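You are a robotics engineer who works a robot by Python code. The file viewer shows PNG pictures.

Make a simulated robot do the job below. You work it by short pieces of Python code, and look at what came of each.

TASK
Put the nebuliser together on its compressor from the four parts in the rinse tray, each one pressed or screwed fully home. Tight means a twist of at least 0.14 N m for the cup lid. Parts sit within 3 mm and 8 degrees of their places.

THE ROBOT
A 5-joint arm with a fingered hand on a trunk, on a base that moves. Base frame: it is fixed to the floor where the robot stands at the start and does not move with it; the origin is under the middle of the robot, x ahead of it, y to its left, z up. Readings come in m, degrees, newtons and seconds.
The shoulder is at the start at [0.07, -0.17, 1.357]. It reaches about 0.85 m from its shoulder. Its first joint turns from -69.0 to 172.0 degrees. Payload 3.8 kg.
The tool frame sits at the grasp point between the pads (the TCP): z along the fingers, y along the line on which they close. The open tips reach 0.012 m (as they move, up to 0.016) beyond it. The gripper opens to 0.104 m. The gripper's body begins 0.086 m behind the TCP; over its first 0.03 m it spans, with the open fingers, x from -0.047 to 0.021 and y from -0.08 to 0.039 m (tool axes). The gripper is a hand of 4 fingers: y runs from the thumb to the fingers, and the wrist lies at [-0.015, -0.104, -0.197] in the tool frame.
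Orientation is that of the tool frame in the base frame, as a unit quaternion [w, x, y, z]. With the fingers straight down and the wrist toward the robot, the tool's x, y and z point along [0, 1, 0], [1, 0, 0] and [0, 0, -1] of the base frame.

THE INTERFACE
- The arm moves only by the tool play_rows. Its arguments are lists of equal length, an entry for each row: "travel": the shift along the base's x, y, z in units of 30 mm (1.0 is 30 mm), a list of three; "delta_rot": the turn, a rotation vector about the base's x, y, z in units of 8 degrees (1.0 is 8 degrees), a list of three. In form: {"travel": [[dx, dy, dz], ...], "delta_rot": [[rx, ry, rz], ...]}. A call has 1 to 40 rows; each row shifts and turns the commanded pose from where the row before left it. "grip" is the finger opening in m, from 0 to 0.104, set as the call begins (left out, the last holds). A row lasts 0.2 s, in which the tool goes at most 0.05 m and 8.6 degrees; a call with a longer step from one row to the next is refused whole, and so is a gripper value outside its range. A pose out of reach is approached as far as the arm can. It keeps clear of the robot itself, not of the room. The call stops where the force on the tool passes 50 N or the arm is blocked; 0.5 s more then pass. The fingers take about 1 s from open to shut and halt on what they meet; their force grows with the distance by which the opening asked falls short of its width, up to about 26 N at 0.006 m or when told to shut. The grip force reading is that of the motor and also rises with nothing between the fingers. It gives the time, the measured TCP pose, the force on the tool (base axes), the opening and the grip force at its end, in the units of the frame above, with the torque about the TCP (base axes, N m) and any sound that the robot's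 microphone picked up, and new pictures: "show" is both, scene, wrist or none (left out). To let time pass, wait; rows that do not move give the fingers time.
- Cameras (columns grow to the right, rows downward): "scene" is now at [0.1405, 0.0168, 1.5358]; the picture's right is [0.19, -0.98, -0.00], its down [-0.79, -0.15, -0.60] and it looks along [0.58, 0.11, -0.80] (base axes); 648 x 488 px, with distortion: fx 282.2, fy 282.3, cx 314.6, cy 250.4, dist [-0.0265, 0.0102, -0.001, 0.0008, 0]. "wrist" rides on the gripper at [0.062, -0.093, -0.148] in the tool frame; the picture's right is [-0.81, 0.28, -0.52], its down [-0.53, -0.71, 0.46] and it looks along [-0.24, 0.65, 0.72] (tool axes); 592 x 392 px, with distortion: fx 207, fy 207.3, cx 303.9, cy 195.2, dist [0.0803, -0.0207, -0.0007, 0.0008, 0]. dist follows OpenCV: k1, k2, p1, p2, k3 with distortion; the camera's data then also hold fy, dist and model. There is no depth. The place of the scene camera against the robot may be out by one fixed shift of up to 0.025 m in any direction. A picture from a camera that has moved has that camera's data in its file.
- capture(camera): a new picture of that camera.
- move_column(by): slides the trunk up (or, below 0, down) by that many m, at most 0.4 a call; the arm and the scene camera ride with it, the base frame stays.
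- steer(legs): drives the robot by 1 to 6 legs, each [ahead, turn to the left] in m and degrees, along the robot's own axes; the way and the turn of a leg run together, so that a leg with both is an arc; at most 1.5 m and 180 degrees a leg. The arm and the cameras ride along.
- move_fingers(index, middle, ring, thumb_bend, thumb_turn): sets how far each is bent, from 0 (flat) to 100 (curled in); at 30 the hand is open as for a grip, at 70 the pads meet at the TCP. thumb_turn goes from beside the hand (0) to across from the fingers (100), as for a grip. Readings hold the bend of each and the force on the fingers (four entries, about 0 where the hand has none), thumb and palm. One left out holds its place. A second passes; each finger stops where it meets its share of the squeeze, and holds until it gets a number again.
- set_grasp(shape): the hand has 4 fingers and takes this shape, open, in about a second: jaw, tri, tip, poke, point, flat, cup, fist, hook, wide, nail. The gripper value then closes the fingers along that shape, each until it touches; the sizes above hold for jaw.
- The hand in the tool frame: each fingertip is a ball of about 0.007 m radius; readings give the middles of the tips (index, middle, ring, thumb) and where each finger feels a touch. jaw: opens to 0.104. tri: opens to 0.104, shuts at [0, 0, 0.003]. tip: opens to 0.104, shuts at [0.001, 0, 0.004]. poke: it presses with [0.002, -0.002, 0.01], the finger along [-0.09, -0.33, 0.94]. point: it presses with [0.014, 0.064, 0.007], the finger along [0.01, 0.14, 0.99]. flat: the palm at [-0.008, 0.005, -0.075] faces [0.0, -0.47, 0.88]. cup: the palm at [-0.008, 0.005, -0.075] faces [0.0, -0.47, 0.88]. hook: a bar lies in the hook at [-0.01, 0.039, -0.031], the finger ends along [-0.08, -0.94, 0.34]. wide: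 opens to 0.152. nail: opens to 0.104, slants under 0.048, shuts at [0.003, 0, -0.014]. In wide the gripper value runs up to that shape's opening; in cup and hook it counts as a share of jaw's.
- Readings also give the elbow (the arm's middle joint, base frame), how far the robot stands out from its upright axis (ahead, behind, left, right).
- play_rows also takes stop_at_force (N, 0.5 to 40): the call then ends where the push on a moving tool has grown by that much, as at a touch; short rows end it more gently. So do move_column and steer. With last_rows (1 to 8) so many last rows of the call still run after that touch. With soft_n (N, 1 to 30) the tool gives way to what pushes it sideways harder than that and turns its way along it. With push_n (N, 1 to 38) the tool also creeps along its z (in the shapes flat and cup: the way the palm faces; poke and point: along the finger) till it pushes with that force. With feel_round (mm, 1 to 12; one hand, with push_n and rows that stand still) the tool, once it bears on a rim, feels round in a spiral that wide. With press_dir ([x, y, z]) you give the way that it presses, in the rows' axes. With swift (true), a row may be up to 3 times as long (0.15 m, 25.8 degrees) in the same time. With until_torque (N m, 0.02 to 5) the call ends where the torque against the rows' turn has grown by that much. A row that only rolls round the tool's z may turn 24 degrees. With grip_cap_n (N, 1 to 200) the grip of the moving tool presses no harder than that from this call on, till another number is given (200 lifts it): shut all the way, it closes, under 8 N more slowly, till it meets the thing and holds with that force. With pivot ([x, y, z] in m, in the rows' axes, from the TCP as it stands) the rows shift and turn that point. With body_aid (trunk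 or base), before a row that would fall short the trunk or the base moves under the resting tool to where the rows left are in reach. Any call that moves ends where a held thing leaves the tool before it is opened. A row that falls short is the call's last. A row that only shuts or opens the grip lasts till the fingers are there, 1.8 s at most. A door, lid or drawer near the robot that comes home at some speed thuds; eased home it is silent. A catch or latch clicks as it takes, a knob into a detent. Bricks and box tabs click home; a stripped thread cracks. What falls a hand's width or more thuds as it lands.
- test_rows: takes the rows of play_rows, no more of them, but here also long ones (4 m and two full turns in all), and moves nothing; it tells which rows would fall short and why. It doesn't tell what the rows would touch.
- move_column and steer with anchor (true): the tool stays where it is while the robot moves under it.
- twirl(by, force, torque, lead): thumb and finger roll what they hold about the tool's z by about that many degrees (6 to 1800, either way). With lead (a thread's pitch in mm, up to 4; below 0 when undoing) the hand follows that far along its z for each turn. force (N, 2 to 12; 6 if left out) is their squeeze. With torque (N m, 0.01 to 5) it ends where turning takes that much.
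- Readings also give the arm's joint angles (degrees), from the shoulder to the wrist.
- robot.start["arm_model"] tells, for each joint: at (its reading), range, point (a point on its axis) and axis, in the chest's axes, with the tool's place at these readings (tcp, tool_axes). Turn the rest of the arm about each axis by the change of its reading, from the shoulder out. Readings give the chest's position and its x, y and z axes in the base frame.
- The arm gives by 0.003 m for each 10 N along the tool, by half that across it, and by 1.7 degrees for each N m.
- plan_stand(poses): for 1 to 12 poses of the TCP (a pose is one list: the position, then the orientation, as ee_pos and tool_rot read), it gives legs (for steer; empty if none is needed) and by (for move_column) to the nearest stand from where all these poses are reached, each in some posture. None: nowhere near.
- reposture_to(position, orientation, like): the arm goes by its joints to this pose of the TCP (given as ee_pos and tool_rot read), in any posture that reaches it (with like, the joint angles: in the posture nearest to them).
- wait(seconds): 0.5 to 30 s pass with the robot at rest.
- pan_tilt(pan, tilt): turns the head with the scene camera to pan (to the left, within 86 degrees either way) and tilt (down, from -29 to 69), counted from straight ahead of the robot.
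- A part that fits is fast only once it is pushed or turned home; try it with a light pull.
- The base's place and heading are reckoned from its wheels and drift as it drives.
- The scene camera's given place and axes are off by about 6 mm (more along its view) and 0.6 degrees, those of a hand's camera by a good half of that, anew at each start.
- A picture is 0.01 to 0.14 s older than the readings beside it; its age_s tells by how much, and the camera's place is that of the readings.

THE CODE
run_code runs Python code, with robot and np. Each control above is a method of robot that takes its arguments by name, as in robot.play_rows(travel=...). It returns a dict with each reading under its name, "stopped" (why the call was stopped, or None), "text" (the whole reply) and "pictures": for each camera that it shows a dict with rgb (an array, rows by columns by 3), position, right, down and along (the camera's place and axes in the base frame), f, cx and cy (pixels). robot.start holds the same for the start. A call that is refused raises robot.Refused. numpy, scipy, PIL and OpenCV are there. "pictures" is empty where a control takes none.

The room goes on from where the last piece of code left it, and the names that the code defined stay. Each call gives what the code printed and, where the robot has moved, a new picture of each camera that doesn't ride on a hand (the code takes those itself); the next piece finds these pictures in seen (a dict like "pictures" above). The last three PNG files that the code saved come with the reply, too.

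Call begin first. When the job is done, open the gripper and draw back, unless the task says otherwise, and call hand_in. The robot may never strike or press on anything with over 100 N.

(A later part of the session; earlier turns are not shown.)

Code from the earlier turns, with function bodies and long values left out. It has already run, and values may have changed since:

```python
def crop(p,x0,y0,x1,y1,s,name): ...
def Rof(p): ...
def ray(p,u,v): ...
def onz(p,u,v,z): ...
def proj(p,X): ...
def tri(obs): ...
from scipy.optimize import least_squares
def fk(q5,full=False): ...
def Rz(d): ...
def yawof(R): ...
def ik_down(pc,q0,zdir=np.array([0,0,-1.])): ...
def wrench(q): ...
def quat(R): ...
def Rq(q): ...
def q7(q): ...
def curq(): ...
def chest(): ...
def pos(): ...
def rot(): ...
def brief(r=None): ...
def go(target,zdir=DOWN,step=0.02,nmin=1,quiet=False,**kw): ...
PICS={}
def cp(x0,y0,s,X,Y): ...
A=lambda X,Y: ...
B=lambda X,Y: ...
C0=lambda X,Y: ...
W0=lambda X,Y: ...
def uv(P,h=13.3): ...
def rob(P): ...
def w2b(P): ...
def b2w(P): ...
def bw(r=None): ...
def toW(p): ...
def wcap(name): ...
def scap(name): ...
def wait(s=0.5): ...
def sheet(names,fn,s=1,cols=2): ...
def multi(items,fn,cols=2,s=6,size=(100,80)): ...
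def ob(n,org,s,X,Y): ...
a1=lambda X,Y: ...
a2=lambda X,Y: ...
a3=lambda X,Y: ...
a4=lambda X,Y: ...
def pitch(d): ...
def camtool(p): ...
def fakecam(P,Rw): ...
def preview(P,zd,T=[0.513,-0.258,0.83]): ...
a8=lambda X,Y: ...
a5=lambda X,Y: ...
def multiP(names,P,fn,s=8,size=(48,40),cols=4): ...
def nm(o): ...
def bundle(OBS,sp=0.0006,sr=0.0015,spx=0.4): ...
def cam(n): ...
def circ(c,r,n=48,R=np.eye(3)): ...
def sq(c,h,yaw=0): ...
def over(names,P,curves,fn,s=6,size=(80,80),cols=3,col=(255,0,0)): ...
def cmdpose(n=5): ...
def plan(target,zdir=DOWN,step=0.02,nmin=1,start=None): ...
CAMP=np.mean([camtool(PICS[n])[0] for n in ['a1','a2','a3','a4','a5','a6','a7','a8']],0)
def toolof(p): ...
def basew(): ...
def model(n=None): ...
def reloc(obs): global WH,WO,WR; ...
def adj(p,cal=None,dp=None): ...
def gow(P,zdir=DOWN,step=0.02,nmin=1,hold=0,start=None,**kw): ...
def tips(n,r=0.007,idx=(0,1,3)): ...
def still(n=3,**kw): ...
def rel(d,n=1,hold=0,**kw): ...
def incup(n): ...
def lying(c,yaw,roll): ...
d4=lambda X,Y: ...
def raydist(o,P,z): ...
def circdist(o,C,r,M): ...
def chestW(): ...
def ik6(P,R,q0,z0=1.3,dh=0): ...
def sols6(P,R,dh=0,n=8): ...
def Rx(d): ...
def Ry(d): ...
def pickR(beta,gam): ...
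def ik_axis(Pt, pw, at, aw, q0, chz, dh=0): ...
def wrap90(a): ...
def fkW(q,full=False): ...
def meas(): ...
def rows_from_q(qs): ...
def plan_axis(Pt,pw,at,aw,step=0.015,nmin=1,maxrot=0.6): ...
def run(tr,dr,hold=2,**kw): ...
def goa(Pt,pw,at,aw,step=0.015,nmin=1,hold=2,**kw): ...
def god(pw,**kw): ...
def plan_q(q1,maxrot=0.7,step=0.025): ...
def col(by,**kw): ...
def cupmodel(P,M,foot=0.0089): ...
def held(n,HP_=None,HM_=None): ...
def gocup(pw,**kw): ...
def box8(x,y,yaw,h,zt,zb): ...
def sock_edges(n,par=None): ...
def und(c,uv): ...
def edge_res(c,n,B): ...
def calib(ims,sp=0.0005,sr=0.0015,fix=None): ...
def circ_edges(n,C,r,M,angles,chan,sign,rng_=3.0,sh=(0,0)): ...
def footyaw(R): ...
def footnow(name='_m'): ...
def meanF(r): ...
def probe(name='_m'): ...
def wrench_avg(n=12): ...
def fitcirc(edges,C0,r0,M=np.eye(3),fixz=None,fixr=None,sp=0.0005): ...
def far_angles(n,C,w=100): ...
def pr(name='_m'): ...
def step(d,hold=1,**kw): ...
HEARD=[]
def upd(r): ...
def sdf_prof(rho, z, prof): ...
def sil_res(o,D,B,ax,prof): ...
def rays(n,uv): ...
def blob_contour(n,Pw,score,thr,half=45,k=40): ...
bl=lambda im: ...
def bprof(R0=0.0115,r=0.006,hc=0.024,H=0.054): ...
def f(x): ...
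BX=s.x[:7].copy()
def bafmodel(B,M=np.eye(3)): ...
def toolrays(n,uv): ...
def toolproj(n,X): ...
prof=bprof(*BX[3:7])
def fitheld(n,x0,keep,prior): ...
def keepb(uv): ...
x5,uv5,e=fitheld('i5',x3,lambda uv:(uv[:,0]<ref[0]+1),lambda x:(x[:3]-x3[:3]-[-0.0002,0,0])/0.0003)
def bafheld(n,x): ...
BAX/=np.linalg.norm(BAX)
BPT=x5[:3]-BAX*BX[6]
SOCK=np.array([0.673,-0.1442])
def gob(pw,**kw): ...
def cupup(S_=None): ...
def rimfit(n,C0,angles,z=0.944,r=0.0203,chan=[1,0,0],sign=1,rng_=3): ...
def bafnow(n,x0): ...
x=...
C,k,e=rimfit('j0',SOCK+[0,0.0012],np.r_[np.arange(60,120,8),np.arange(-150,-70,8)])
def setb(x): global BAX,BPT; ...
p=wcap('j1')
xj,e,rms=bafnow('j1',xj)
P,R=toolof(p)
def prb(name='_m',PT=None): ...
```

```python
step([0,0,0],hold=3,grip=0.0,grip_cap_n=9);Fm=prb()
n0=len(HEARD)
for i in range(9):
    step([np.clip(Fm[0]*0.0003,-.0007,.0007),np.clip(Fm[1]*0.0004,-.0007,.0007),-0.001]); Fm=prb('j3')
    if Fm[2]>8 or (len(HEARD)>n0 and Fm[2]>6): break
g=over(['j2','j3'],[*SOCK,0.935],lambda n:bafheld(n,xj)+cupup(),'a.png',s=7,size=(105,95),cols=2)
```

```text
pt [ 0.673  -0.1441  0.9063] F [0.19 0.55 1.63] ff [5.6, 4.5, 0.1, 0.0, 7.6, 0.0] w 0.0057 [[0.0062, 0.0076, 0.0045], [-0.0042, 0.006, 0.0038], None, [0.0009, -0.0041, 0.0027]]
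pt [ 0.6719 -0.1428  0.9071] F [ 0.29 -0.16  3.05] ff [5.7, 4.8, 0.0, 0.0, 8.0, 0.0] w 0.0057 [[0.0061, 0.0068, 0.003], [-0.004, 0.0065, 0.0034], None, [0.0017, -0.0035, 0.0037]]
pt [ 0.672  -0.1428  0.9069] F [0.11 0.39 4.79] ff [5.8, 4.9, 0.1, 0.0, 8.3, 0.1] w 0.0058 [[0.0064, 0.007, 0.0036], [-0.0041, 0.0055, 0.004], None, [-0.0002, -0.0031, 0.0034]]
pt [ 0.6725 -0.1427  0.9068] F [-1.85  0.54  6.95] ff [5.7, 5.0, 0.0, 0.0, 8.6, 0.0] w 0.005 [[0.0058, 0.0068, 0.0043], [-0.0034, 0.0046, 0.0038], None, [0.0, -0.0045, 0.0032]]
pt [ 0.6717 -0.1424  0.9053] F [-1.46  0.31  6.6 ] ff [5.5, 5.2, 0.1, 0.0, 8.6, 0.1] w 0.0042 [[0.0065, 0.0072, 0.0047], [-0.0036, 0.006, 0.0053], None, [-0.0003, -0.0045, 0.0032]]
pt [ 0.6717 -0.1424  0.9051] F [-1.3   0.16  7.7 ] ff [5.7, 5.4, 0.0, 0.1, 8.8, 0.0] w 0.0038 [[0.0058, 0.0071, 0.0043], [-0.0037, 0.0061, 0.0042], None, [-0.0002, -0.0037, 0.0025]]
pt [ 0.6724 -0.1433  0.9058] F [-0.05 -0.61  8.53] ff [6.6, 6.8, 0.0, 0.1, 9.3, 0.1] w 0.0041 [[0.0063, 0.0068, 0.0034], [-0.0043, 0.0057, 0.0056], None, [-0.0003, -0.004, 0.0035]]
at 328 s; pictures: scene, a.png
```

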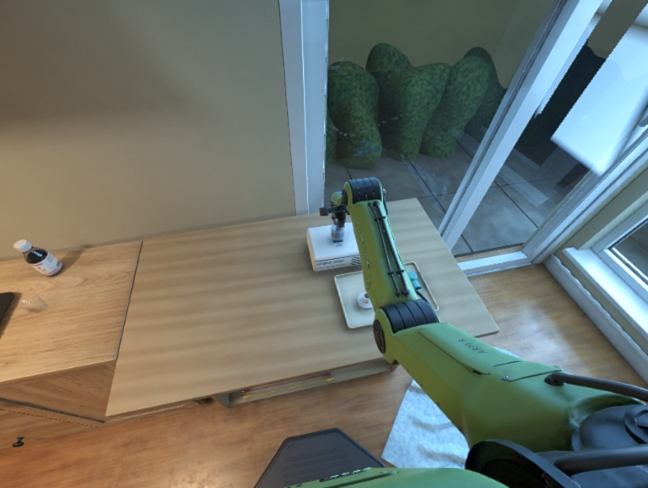

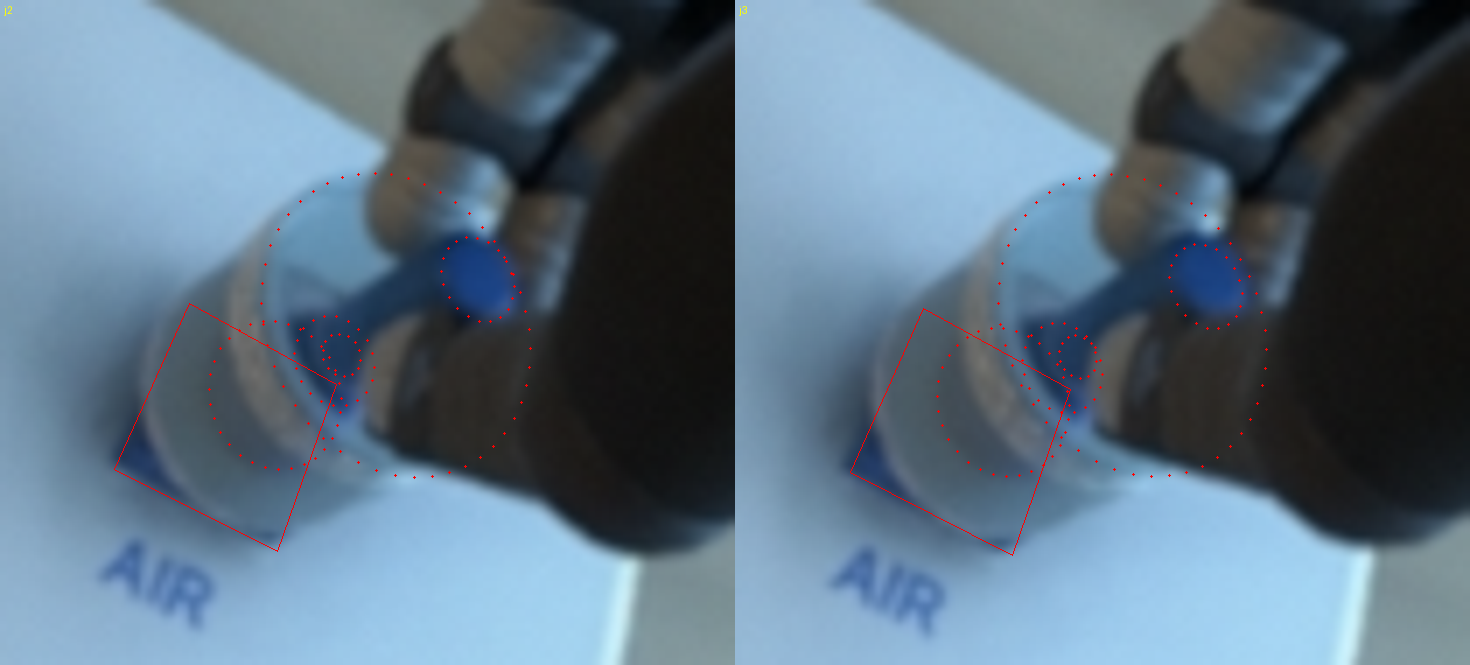

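```python
step([0,0,0],hold=3,grip=0.0,grip_cap_n=13);Fm=prb()
for i in range(7):
    step([np.clip(Fm[0]*0.0003,-.0007,.0007),np.clip(Fm[1]*0.0004,-.0007,.0007),-0.001]); Fm=prb('j4')
    if Fm[2]>13 or (len(HEARD)>n0): break
g=over(['j3','j4'],[*SOCK,0.935],lambda n:bafheld(n,xj)+cupup(),'a.png',s=7,size=(105,95),cols=2)
```

```text
pt [ 0.6718 -0.1429  0.9053] F [-0.77 -0.3   8.41] ff [8.5, 5.6, 0.0, 0.0, 12.4, 0.0] w 0.0048 [[0.0058, 0.0074, 0.003], [-0.0047, 0.0066, 0.0043], None, [0.0005, -0.0031, 0.0021]]
pt [ 0.6719 -0.1429  0.9052] F [-0.93  0.17  9.12] ff [8.6, 5.7, 0.1, 0.0, 12.6, 0.1] w 0.0048 [[0.0067, 0.0067, 0.0032], [-0.0042, 0.0066, 0.0041], None, [0.0, -0.0031, 0.0027]]
pt [ 0.6716 -0.1427  0.9061] F [-0.01 -0.51 10.47] ff [8.8, 6.1, 0.1, 0.0, 12.2, 0.1] w 0.0049 [[0.0064, 0.0074, 0.003], [-0.0047, 0.0057, 0.0037], None, [-0.0001, -0.0021, 0.0034]]
pt [ 0.6725 -0.1428  0.904 ] F [-0.87  1.06 11.38] ff [8.9, 5.6, 0.1, 0.1, 12.7, 0.0] w 0.0046 [[0.0059, 0.0073, 0.0022], [-0.0051, 0.0059, 0.0032], None, [0.0, -0.003, 0.003]]
pt [ 0.6723 -0.1427  0.9039] F [-0.32 -0.2  11.51] ff [9.4, 6.4, 0.1, 0.1, 12.3, 0.0] w 0.0048 [[0.0063, 0.0065, 0.0038], [-0.0047, 0.0059, 0.0037], None, [-0.0004, -0.0034, 0.0026]]
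pt [ 0.6715 -0.1443  0.9048] F [-0.35 -0.19 12.8 ] ff [9.5, 7.2, 0.1, 0.0, 12.3, 0.0] w 0.0047 [[0.0055, 0.0066, 0.003], [-0.0041, 0.0055, 0.0051], None, [-0.0011, -0.0029, 0.0028]]
pt [ 0.6714 -0.1432  0.9041] F [-1.52  0.13 13.86] ff [11.3, 8.2, 0.0, 0.0, 13.9, 0.0] w 0.0048 [[0.0057, 0.0076, 0.0028], [-0.0043, 0.0054, 0.0047], None, [0.0008, -0.0028, 0.0027]]
at 336 s; pictures: scene, a.png
```

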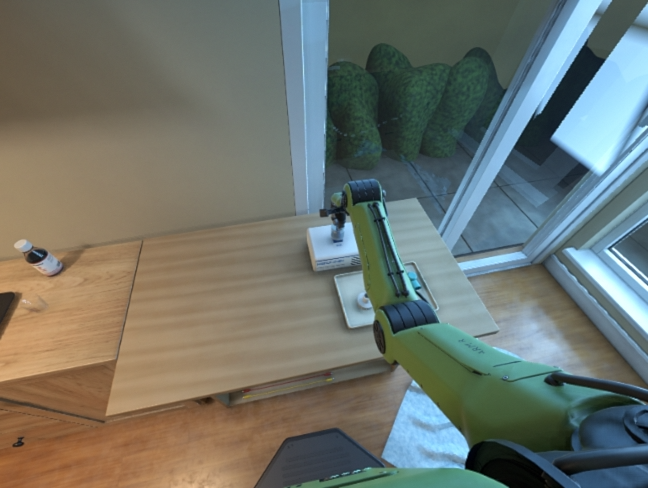

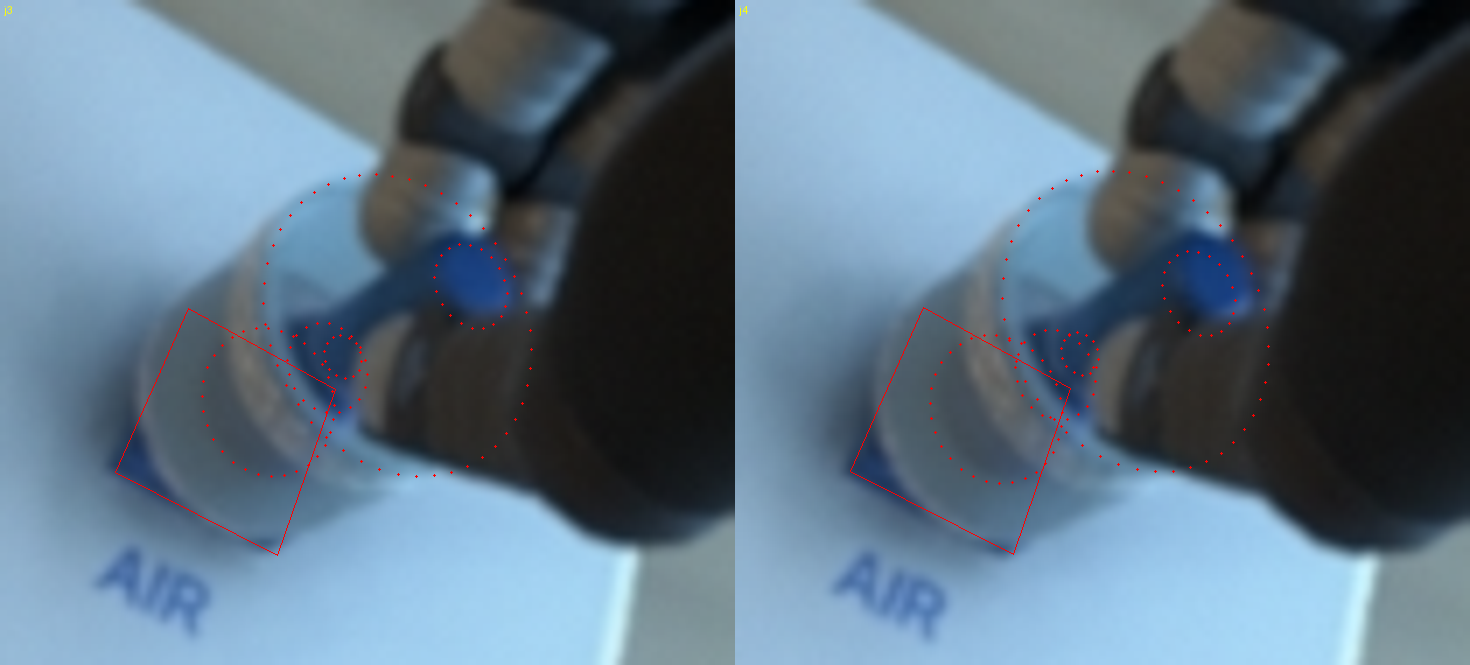

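```python
step([0,0,0.004],hold=2);prb()
step([0,0,0.003],hold=2);prb()
still(3,grip=0.024);prb('j5')
print(meas()[0])
g=over(['j4','j5'],[*SOCK,0.935],lambda n:bafmodel(np.array([*SOCK,0.9075]))+cupup(),'a.png',s=7,size=(105,95),cols=2)
```

```text
pt [ 0.6719 -0.1429  0.9038] F [ 0.36 -0.23  9.4 ] ff [11.5, 7.6, 0.1, 0.0, 12.3, 0.0] w 0.0047 [[0.0051, 0.0065, 0.0031], [-0.0054, 0.0048, 0.0048], None, [0.0, -0.0036, 0.0029]]
pt [ 0.67   -0.1439  0.9056] F [ 0.87 -0.25  4.9 ] ff [11.2, 7.2, 0.1, 0.1, 11.3, 0.0] w 0.0047 [[0.006, 0.0074, 0.0034], [-0.0057, 0.0051, 0.005], None, [0.0002, -0.0037, 0.0028]]
t 341.0 W [ 0.6705 -0.1456  0.9586] z [ 0.013 -0.01  -1.   ] yaw -2.4 F [ 2.4 -0.3  3.8] T [-0.03 -0.05 -0.01] w 0.0236 ff [0.7, 4.1, 0.1, 0.0, 0.1, 0.0] q [ 34.    0.9  71.2 -67.4   0.2] chz 1.3738 stop None
   >> mean force: [0.71, -0.16, 2.24]
   >> touch: [[0.0054, 0.0222, 0.0116], [-0.0095, 0.0178, 0.0121], -, -]
pt [ 0.6716 -0.1445  0.9077] F [ 2.09 -0.77  3.18] ff [0.1, 3.2, 0.1, 0.1, 0.0, 0.0] w 0.0232 [None, [-0.0088, 0.0172, 0.0123], None, None]
[ 0.6704 -0.146   0.9584]
at 342 s; pictures: scene, a.png
```

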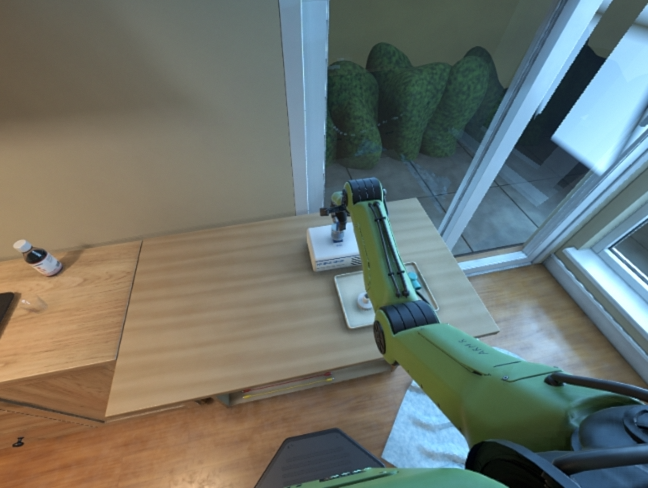

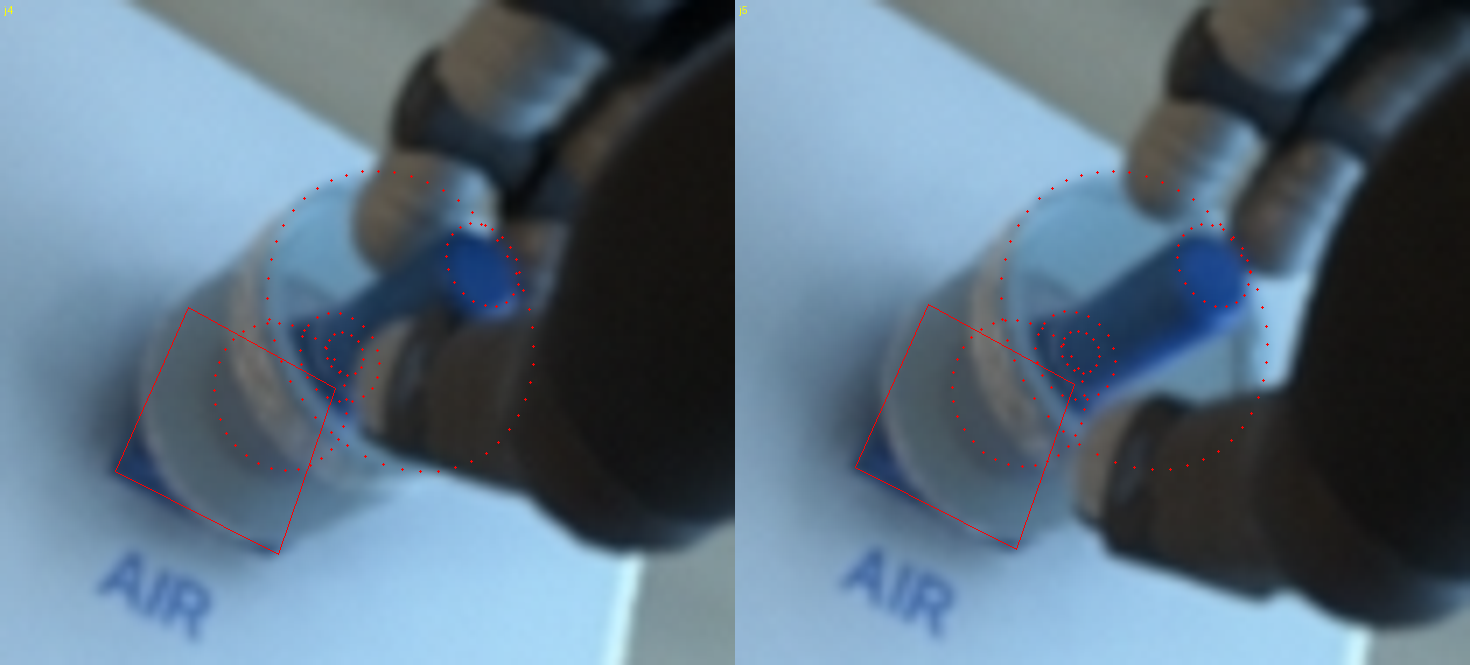

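```python
step([0,0,0.007],hold=2);prb()
god((SOCK[0]-0.001,SOCK[1],0.9605),hold=3);print(meas()[0])
r=still(7,grip=0.0,grip_cap_n=2.5);prb('j6')
for i in range(4):
    step([0,0,0.0012]); Fm=prb('j7')
    if Fm[2]<-1.8: break
g=over(['j6','j7'],[*SOCK,0.935],lambda n:bafmodel(np.array([*SOCK,0.9075]))+cupup(),'a.png',s=7,size=(105,95),cols=2)
```

```text
pt [ 0.6706 -0.1435  0.9076] F [0.44 0.18 0.23] ff [0.0, 0.0, 0.1, 0.0, 0.1, 0.0] w 0.0227 None
t 343.8 W [ 0.6703 -0.1446  0.9612] z [-0.002 -0.001 -1.   ] yaw -3.0 F [-0.  -1.1 -0.4] T [-0.03  0.01  0.02] w 0.0227 ff [0.1, 0.0, 0.0, 0.0, 0.0, 0.0] q [ 34.7   0.8  71.1 -69.    1. ] chz 1.3738 stop None
   >> mean force: [-0.02, -0.28, 0.1]
[ 0.671  -0.1439  0.9612]
t 346.0 W [ 0.6704 -0.1445  0.9611] z [-0.003  0.    -1.   ] yaw -3.0 F [-0.1 -0.5  0.3] T [ 0.02 -0.    0.02] w 0.0039 ff [1.8, 2.0, 0.0, 0.1, 2.8, 0.0] q [ 34.7   0.8  71.1 -69.    1. ] chz 1.3738 stop None
   >> mean force: [0.05, 0.01, 0.13]
   >> touch: [[0.0045, 0.005, 0.0045], [-0.0051, 0.0048, 0.0034], -, [0.0002, -0.0052, 0.0027]]
pt [ 0.6717 -0.1418  0.9103] F [ 0.28 -0.17  0.24] ff [1.9, 1.9, 0.0, 0.0, 2.8, 0.0] w 0.0039 [[0.0051, 0.0053, 0.0057], [-0.005, 0.0058, 0.0036], None, [0.0004, -0.0051, 0.0035]]
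pt [ 0.6726 -0.1422  0.9116] F [ 0.16  0.64 -0.37] ff [1.8, 2.0, 0.0, 0.0, 2.8, 0.0] w 0.0039 [[0.0056, 0.0049, 0.0055], [-0.0039, 0.0056, 0.0041], None, [-0.0003, -0.005, 0.0034]]
pt [ 0.6733 -0.1421  0.9125] F [ 0.06 -0.12  0.13] ff [1.7, 1.9, 0.0, 0.0, 2.9, 0.0] w 0.0039 [[0.0053, 0.0054, 0.0046], [-0.0045, 0.0049, 0.0036], None, [0.0, -0.0052, 0.0031]]
pt [ 0.6726 -0.1418  0.9142] F [-0.2   0.17 -0.19] ff [2.2, 2.0, 0.0, 0.0, 3.1, 0.1] w 0.0055 [[0.0049, 0.0054, 0.0042], [-0.004, 0.0048, 0.0039], None, [0.0003, -0.0053, 0.0025]]
pt [ 0.6722 -0.1427  0.915 ] F [-0.24 -0.03  0.24] ff [2.1, 2.0, 0.1, 0.0, 3.1, 0.0] w 0.0055 [[0.0049, 0.0045, 0.0039], [-0.0041, 0.0052, 0.0035], None, [-0.0002, -0.0054, 0.0037]]
at 351 s; pictures: scene, a.png
```

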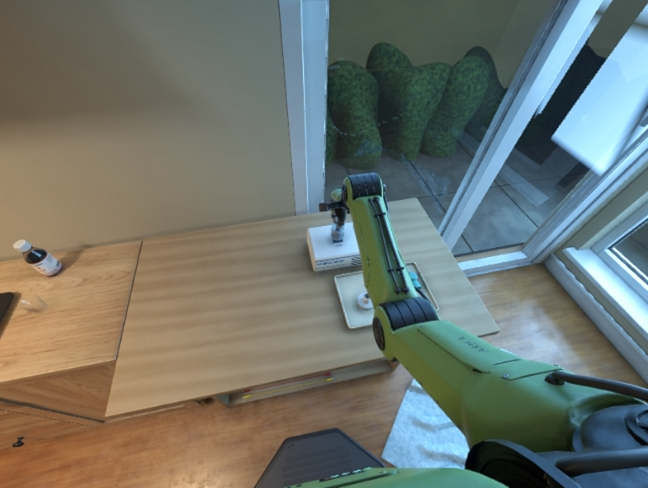

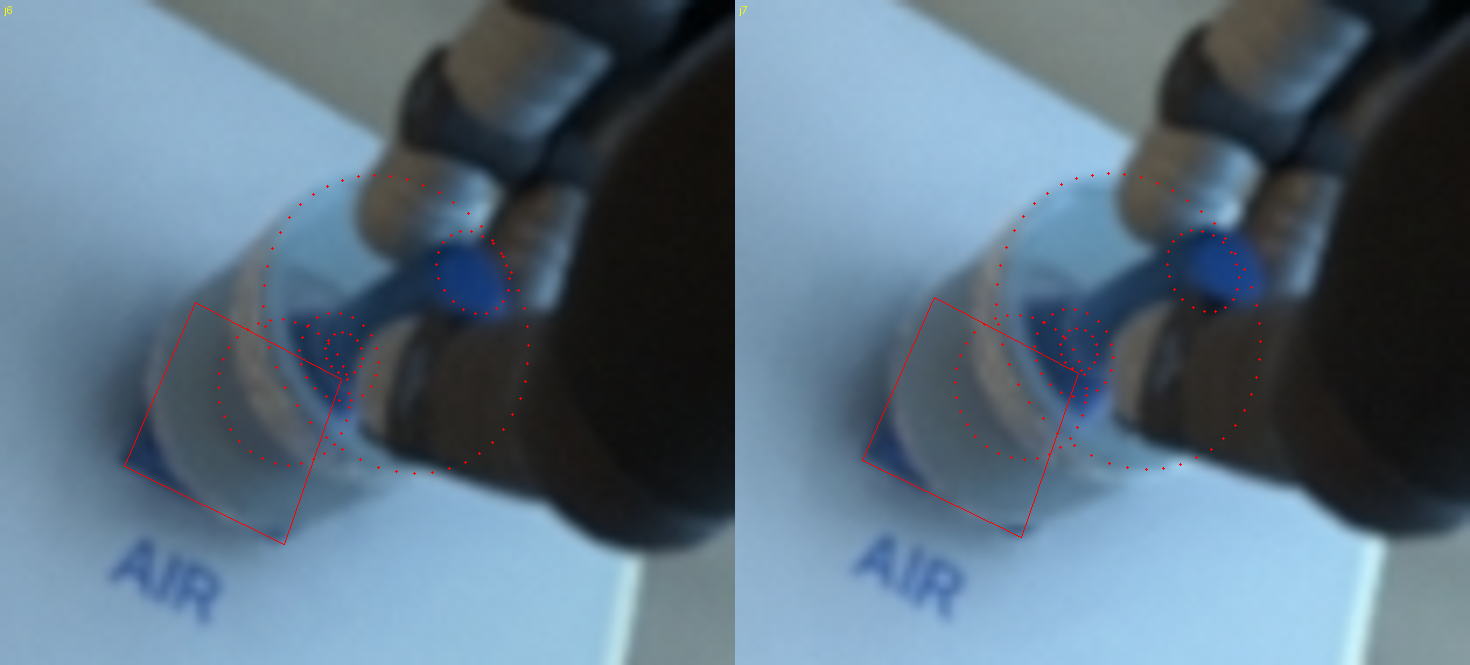

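```python
step([0,0,-0.003],hold=3,grip=0.0,grip_cap_n=12);Fm=prb()
for i in range(12):
    step([np.clip(Fm[0]*0.0003,-.0007,.0007),np.clip(Fm[1]*0.0004,-.0007,.0007),-0.0013]); Fm=prb('j8')
    if Fm[2]>12 or (len(HEARD)>n0): break
g=over(['j6','j8'],[*SOCK,0.935],lambda n:bafmodel(np.array([*SOCK,0.9075]))+cupup(),'a.png',s=7,size=(105,95),cols=2)
```

```text
pt [ 0.6741 -0.1422  0.9128] F [ 0.1   0.21 -0.49] ff [5.7, 6.3, 0.0, 0.1, 11.1, 0.0] w 0.0032 [[0.0065, 0.0054, 0.0042], [-0.0045, 0.0049, 0.0045], None, [-0.0007, -0.005, 0.0034]]
pt [ 0.6712 -0.1418  0.9099] F [0.48 0.38 0.06] ff [5.7, 6.4, 0.0, 0.1, 11.0, 0.0] w 0.0032 [[0.0065, 0.0051, 0.0045], [-0.0053, 0.0042, 0.005], None, [-0.0003, -0.0052, 0.0035]]
pt [ 0.672  -0.1425  0.9109] F [ 0.55 -0.14 -0.12] ff [5.9, 6.9, 0.0, 0.0, 11.0, 0.1] w 0.0032 [[0.0062, 0.0049, 0.0035], [-0.0049, 0.0052, 0.006], None, [-0.0005, -0.0056, 0.003]]
pt [ 0.6721 -0.1425  0.9099] F [-0.41  0.22  1.33] ff [6.8, 4.9, 0.0, 0.0, 11.3, 0.0] w 0.0036 [[0.0043, 0.0044, 0.0039], [-0.0052, 0.0051, 0.0039], None, [0.0004, -0.005, 0.0021]]
pt [ 0.6722 -0.1421  0.9096] F [-0.28  0.61  3.18] ff [6.8, 5.3, 0.0, 0.0, 11.8, 0.0] w 0.0036 [[0.0049, 0.0048, 0.004], [-0.0046, 0.0046, 0.0037], None, [0.0002, -0.0055, 0.0029]]
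pt [ 0.6725 -0.1417  0.9086] F [-0.7   0.28  3.05] ff [6.7, 5.3, 0.0, 0.0, 11.9, 0.1] w 0.0036 [[0.0051, 0.0048, 0.0048], [-0.0055, 0.0049, 0.0044], None, [-0.0007, -0.0054, 0.0031]]
pt [ 0.6721 -0.14    0.9088] F [-1.    0.17  5.91] ff [6.9, 5.6, 0.0, 0.1, 12.6, 0.0] w 0.0036 [[0.0057, 0.0052, 0.0039], [-0.0047, 0.0044, 0.0032], None, [0.0, -0.0056, 0.0033]]
pt [ 0.6724 -0.1399  0.9085] F [-1.15 -0.08  7.36] ff [6.5, 6.0, 0.0, 0.0, 12.6, 0.0] w 0.0039 [[0.0045, 0.0045, 0.0038], [-0.0065, 0.005, 0.0058], None, [-0.0003, -0.0052, 0.003]]
pt [ 0.6731 -0.1418  0.9094] F [-0.71 -0.22  8.08] ff [6.6, 6.8, 0.0, 0.1, 12.6, 0.0] w 0.0039 [[0.0056, 0.0043, 0.0045], [-0.0066, 0.0051, 0.0045], None, [-0.0002, -0.0052, 0.0029]]
pt [ 0.6722 -0.1411  0.9077] F [-0.73  0.41  9.1 ] ff [7.0, 7.5, 0.1, 0.0, 12.3, 0.0] w 0.0029 [[0.0065, 0.0052, 0.0046], [-0.0046, 0.0064, 0.0049], None, [-0.0005, -0.0043, 0.004]]
pt [ 0.6721 -0.1411  0.9074] F [-0.89  0.52 10.86] ff [7.3, 8.4, 0.1, 0.0, 12.5, 0.0] w 0.0029 [[0.0062, 0.0041, 0.0038], [-0.0048, 0.0054, 0.0057], None, [0.0003, -0.0042, 0.0032]]
pt [ 0.6725 -0.1407  0.9077] F [-0.91 -0.16 11.95] ff [14.5, 13.8, 0.0, 0.0, 13.3, 0.1] w 0.0044 [[0.0053, 0.0052, 0.0032], [-0.0065, 0.0057, 0.0064], None, [-0.0008, -0.0035, 0.0038]]
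pt [ 0.6731 -0.1415  0.9051] F [-0.2   0.79 12.8 ] ff [11.5, 11.1, 0.0, 0.1, 12.8, 0.1] w 0.0047 [[0.0052, 0.0051, 0.0039], [-0.0056, 0.006, 0.0073], None, [-0.0013, -0.0036, 0.0021]]
at 365 s; pictures: scene, a.png
```

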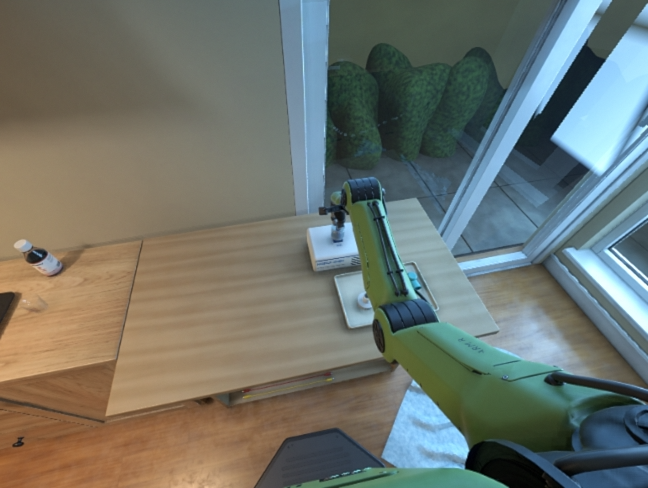

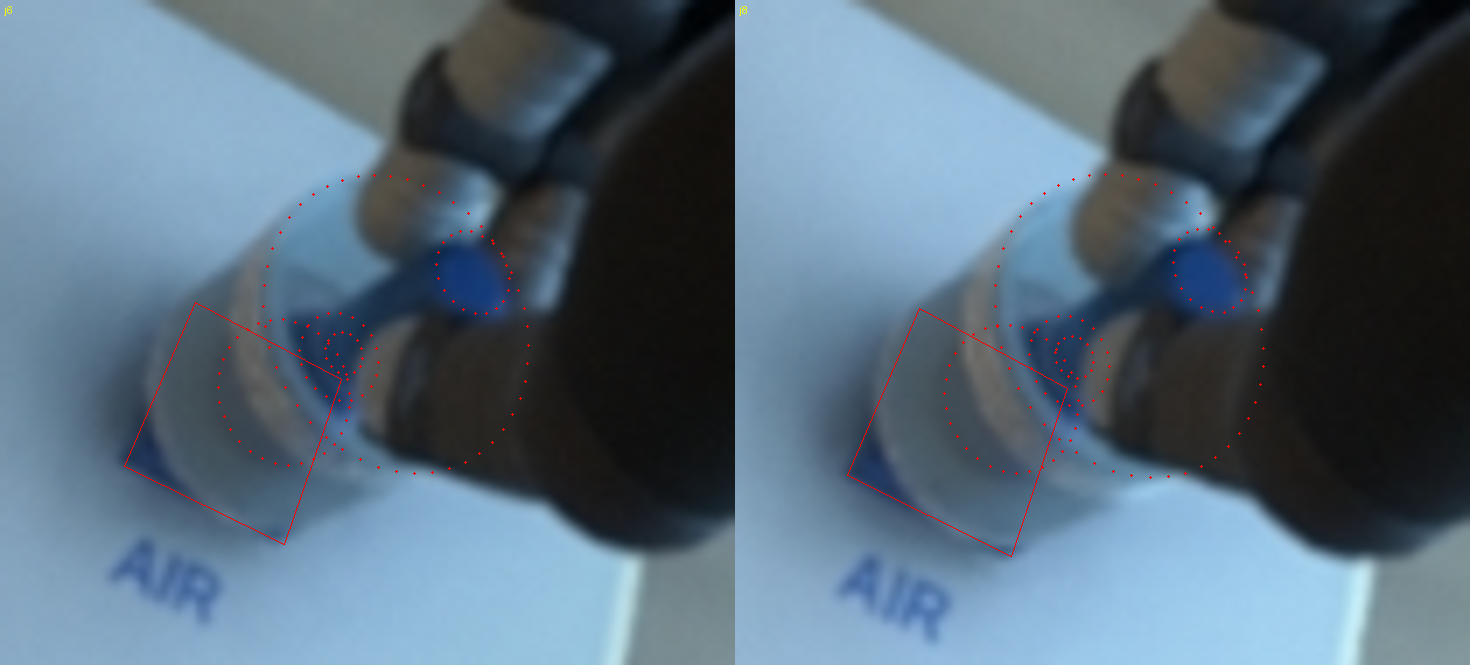

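```python
for i in range(6):
    step([0,0,0.003 if Fm[2]>5 else 0.0015],hold=2);Fm=prb()
    if Fm[2]<2.5: break
still(3,grip=0.016);prb()
step([0,0,0.006],hold=1,grip=0.03)
god((0.672,-0.144,1.01),step=0.01,hold=2)
wcap('k0')
for P,pt in [((0.66,-0.26,0.99),40),((0.67,-0.25,0.975),55),((0.70,-0.27,0.97),60)]:
    tr,dr,qs=plan_axis([0,0,0],P,[0,0,1],pitch(pt)); p_,R_,pts=fkW(qs[-1],True); cm_=p_+R_@CAMP; d=cm_-np.array([*SOCK,0.91])
    print(P,len(tr),qs[-1].round(0),'cam',cm_.round(3),'thumb',(p_+R_@[0,-0.03,0]).round(3),'wr',pts[3].round(2),'elb',pts[2].round(2),'el',np.degrees(np.arcsin(d[2]/np.linalg.norm(d))).round(),proj(fakecam(p_,R_),[*SOCK,0.92]).round())
```

```text
pt [ 0.672  -0.1413  0.9067] F [0.39 1.1  8.74] ff [12.5, 12.3, 0.0, 0.0, 12.5, 0.0] w 0.0046 [[0.0056, 0.0047, 0.0033], [-0.0044, 0.0058, 0.0068], None, [0.0002, -0.0044, 0.0018]]
pt [ 0.6725 -0.1413  0.9064] F [0.83 0.43 5.46] ff [12.1, 12.3, 0.0, 0.0, 12.1, 0.1] w 0.0046 [[0.005, 0.005, 0.003], [-0.0049, 0.0059, 0.0066], None, [-0.0005, -0.0033, 0.0021]]
pt [ 0.671  -0.1407  0.9073] F [ 0.88 -0.25  3.2 ] ff [11.6, 11.8, 0.0, 0.1, 11.3, 0.1] w 0.0045 [[0.0054, 0.0057, 0.0029], [-0.0049, 0.006, 0.0073], None, [0.0005, -0.0039, 0.0018]]
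pt [ 0.6708 -0.1411  0.9078] F [ 2.3  -0.21  2.89] ff [13.8, 14.8, 0.0, 0.0, 10.6, 0.0] w 0.0033 [[0.005, 0.0046, 0.004], [-0.0037, 0.0064, 0.0079], None, [0.0004, -0.0049, 0.0023]]
pt [ 0.6724 -0.1428  0.9079] F [ 2.76 -0.01  0.92] ff [13.3, 14.4, 0.0, 0.0, 10.0, 0.1] w 0.0033 [[0.0048, 0.0047, 0.0039], [-0.004, 0.0051, 0.0084], None, [-0.0005, -0.005, 0.0031]]
t 372.6 W [ 0.6695 -0.1435  0.9595] z [-0.004 -0.001 -1.   ] yaw -3.0 F [0.7 0.7 0.1] T [-0.01 -0.03  0.04] w 0.0165 ff [0.0, 0.0, 0.0, 0.0, 0.0, 0.0] q [ 34.4   0.7  71.2 -68.8   1. ] chz 1.3743 stop None
   >> mean force: [0.83, 0.19, 0.66]
pt [ 0.6699 -0.1418  0.9085] F [-0.38  0.3   0.45] ff [0.0, 0.0, 0.0, 0.1, 0.0, 0.1] w 0.0165 None
t 375.9 W [ 0.6712 -0.1439  1.0103] z [-0.002  0.003 -1.   ] yaw -3.3 F [-0.4 -0.3 -0.4] T [-0.04 -0.01  0.  ] w 0.0295 ff [0.0, 0.0, 0.0, 0.0, 0.0, 0.1] q [ 36.9   0.8  77.  -77.    1.4] chz 1.3743 stop None
   >> mean force: [-0.09, 0.18, -0.15]
(0.66, -0.26, 0.99) 10 [ 13.  15.  85. -23.  25.] cam [ 0.51  -0.174  1.057] thumb [ 0.639 -0.25   0.973] wr [ 0.45 -0.25  1.08] elb [ 0.17 -0.22  1.06] el 42.0 [[126. 270.]]
(0.67, -0.25, 0.975) 14 [13. 13. 70.  8. 19.] cam [ 0.503 -0.174  0.993] thumb [ 0.655 -0.244  0.953] wr [ 0.45 -0.25  1.  ] elb [ 0.17 -0.21  1.06] el 26.0 [[137. 255.]]
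(0.7, -0.27, 0.97) 15 [22. 13. 53. 22. 20.] cam [ 0.533 -0.192  0.974] thumb [ 0.687 -0.263  0.946] wr [ 0.48 -0.27  0.98] elb [ 0.22 -0.21  1.08] el 23.0 [[ 66. 257.]]
at 376 s; pictures: scene
```

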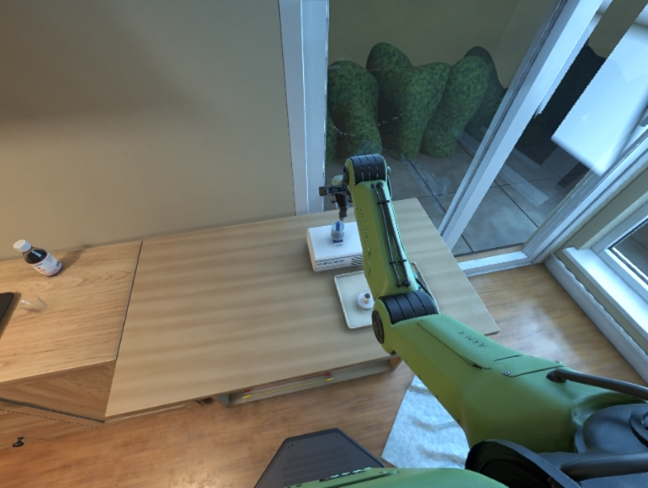

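```python
god((0.66,-0.25,1.01))
goa([0,0,0],(0.695,-0.265,0.965),[0,0,1],pitch(62),hold=4)
p=wcap('k1');crop(p,0,0,592,392,2,'w.png')
g=over(['k1'],[*SOCK,0.925],[],'a.png',s=7,size=(170,140),cols=1)
g=over(['k1'],[*SOCK,0.925],bafmodel(np.array([*SOCK,0.9075]))+cupup()+[circ([*SOCK,0.908],0.018)],'b.png',s=7,size=(170,140),cols=1)
```

```text
t 378.0 W [ 0.6608 -0.2501  1.0111] z [ 0.  0. -1.] yaw -20.0 F [ 0.4  0.3 -0.4] T [ 0.   -0.03  0.03] w 0.0295 ff [0.0, 0.1, 0.0, 0.0, 0.1, 0.1] q [ 36.2  10.9  77.2 -77.7  14.7] chz 1.3743 stop None
   >> mean force: [-0.06, -0.66, -0.1]
t 382.1 W [ 0.6951 -0.2663  0.9667] z [ 0.884 -0.004 -0.467] yaw -15.4 F [ 0.   0.  -0.3] T [-0.    0.04  0.  ] w 0.0299 ff [0.1, 0.0, 0.0, 0.1, 0.1, 0.0] q [21.2 13.  50.8 26.5 18.8] chz 1.3743 stop None
   >> mean force: [-0.12, -0.3, 0.08]
at 382 s; pictures: scene, w.png, a.png, b.png
```

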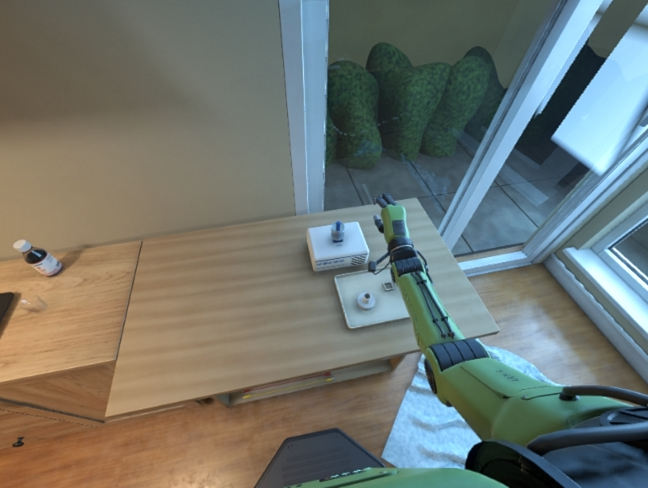

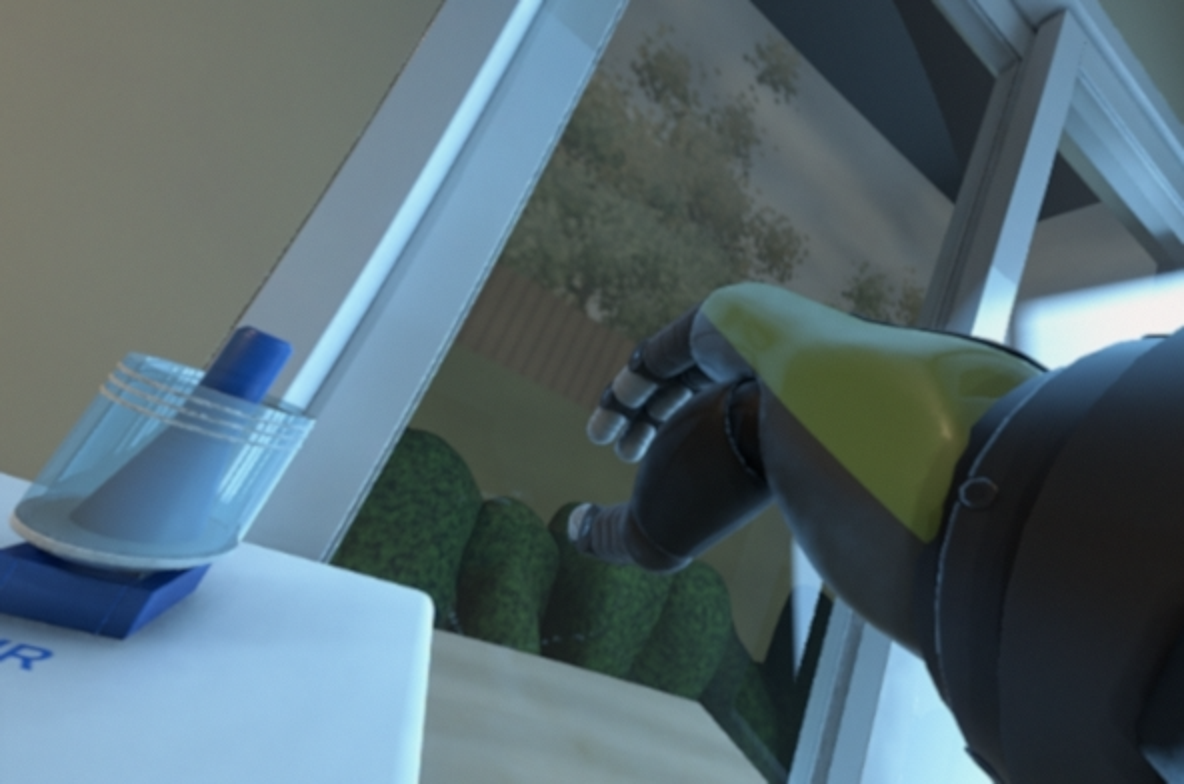

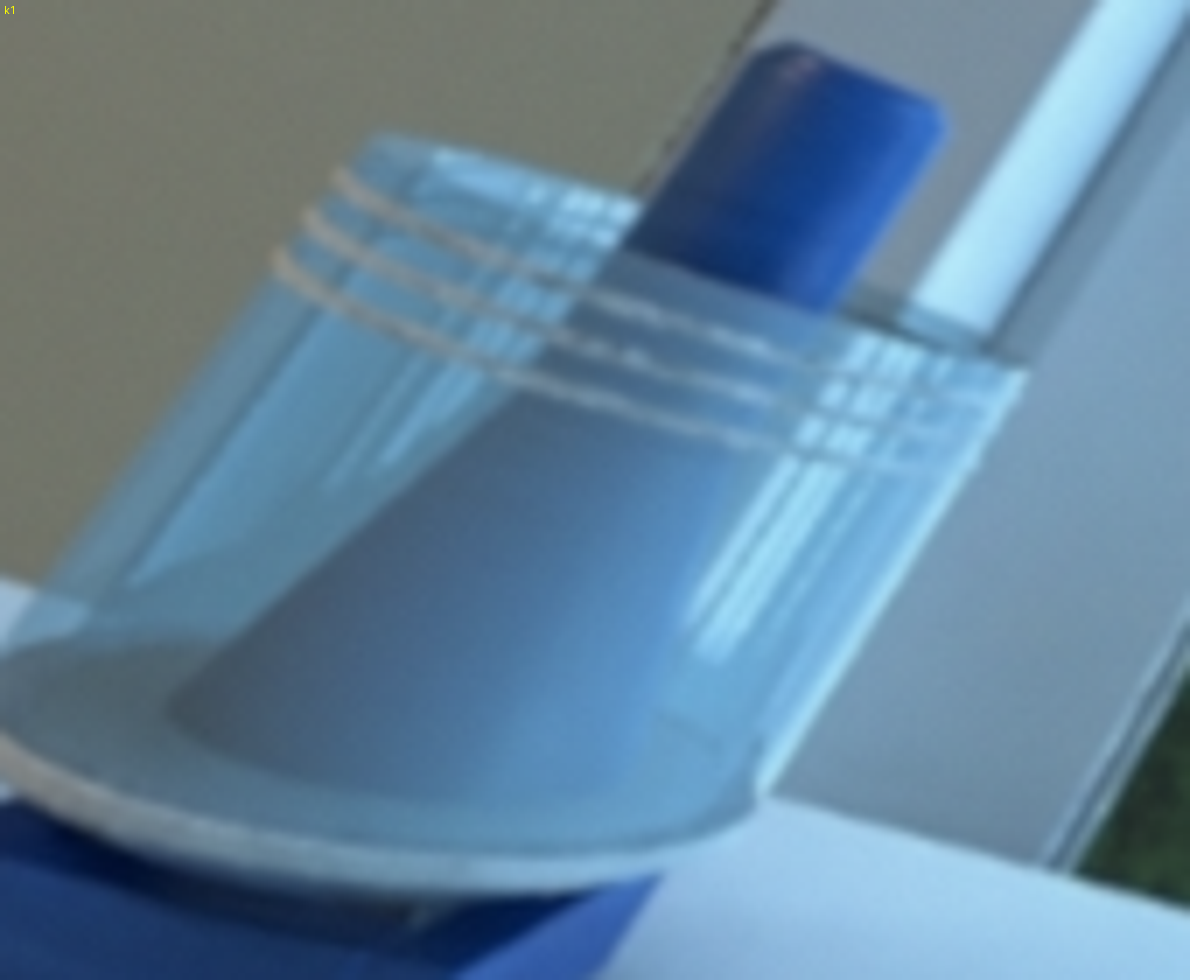

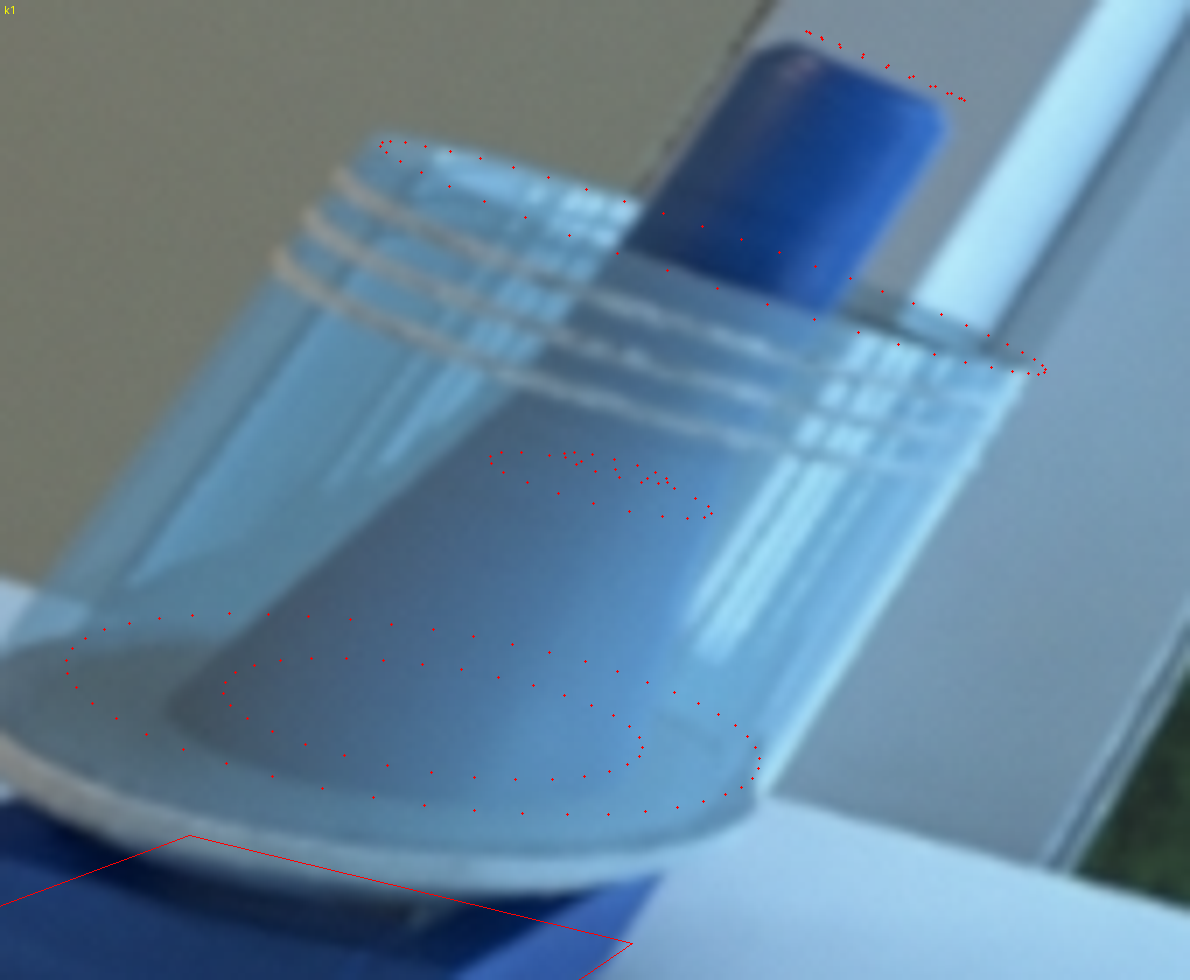

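```python
goa([0,0,0],(0.64,-0.26,1.01),[0,0,1],pitch(30),hold=0)
god((0.52,-0.24,0.96),hold=4,grip=0.046);wcap('l0')
god((0.479,-0.18,0.92),hold=4);wcap('l1')
def lidmodel(B,M=np.eye(3)):
    z=M[:,2]; return [circ(B,0.0245,48,M),circ(B+z*0.017,0.0245,48,M),circ(B+z*0.0395,0.011,24,M),circ(B+z*0.0395,0.008,24,M)]
LID=np.array([0.4795,-0.1795])
g=over(['g0','i1','i2','l0','l1'],[*LID,0.845],lidmodel(np.array([*LID,0.824])),'a.png',s=6,size=(86,86),cols=3)
```

```text
t 384.3 W [ 0.64   -0.2609  1.0106] z [ 0.497  0.    -0.868] yaw -22.8 F [-0.1  0.1  0.1] T [0. 0. 0.] w 0.0299 ff [0.1, 0.0, 0.0, 0.0, 0.0, 0.0] q [ 14.5  16.   95.  -45.3  27.8] chz 1.3743 stop None
t 387.0 W [ 0.52   -0.2392  0.9603] z [ 0.002  0.001 -1.   ] yaw -23.5 F [-0.4  0.3 -0.9] T [ 0.03  0.   -0.01] w 0.0447 ff [0.0, 0.0, 0.0, 0.0, 0.0, 0.0] q [ 10.2  14.  107.4 -83.2  23.5] chz 1.3743 stop None
   >> mean force: [0.05, -0.17, -0.23]
t 389.3 W [ 0.4799 -0.1822  0.9212] z [ 0.003 -0.001 -1.   ] yaw -11.7 F [ 0.   0.5 -0.1] T [ 0.01  0.03 -0.01] w 0.0447 ff [0.1, 0.0, 0.0, 0.0, 0.1, 0.1] q [  0.7   7.5 111.9 -76.1  12.3] chz 1.3743 stop None
   >> mean force: [-0.11, 0.03, 0.0]
at 389 s; pictures: scene, a.png
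```

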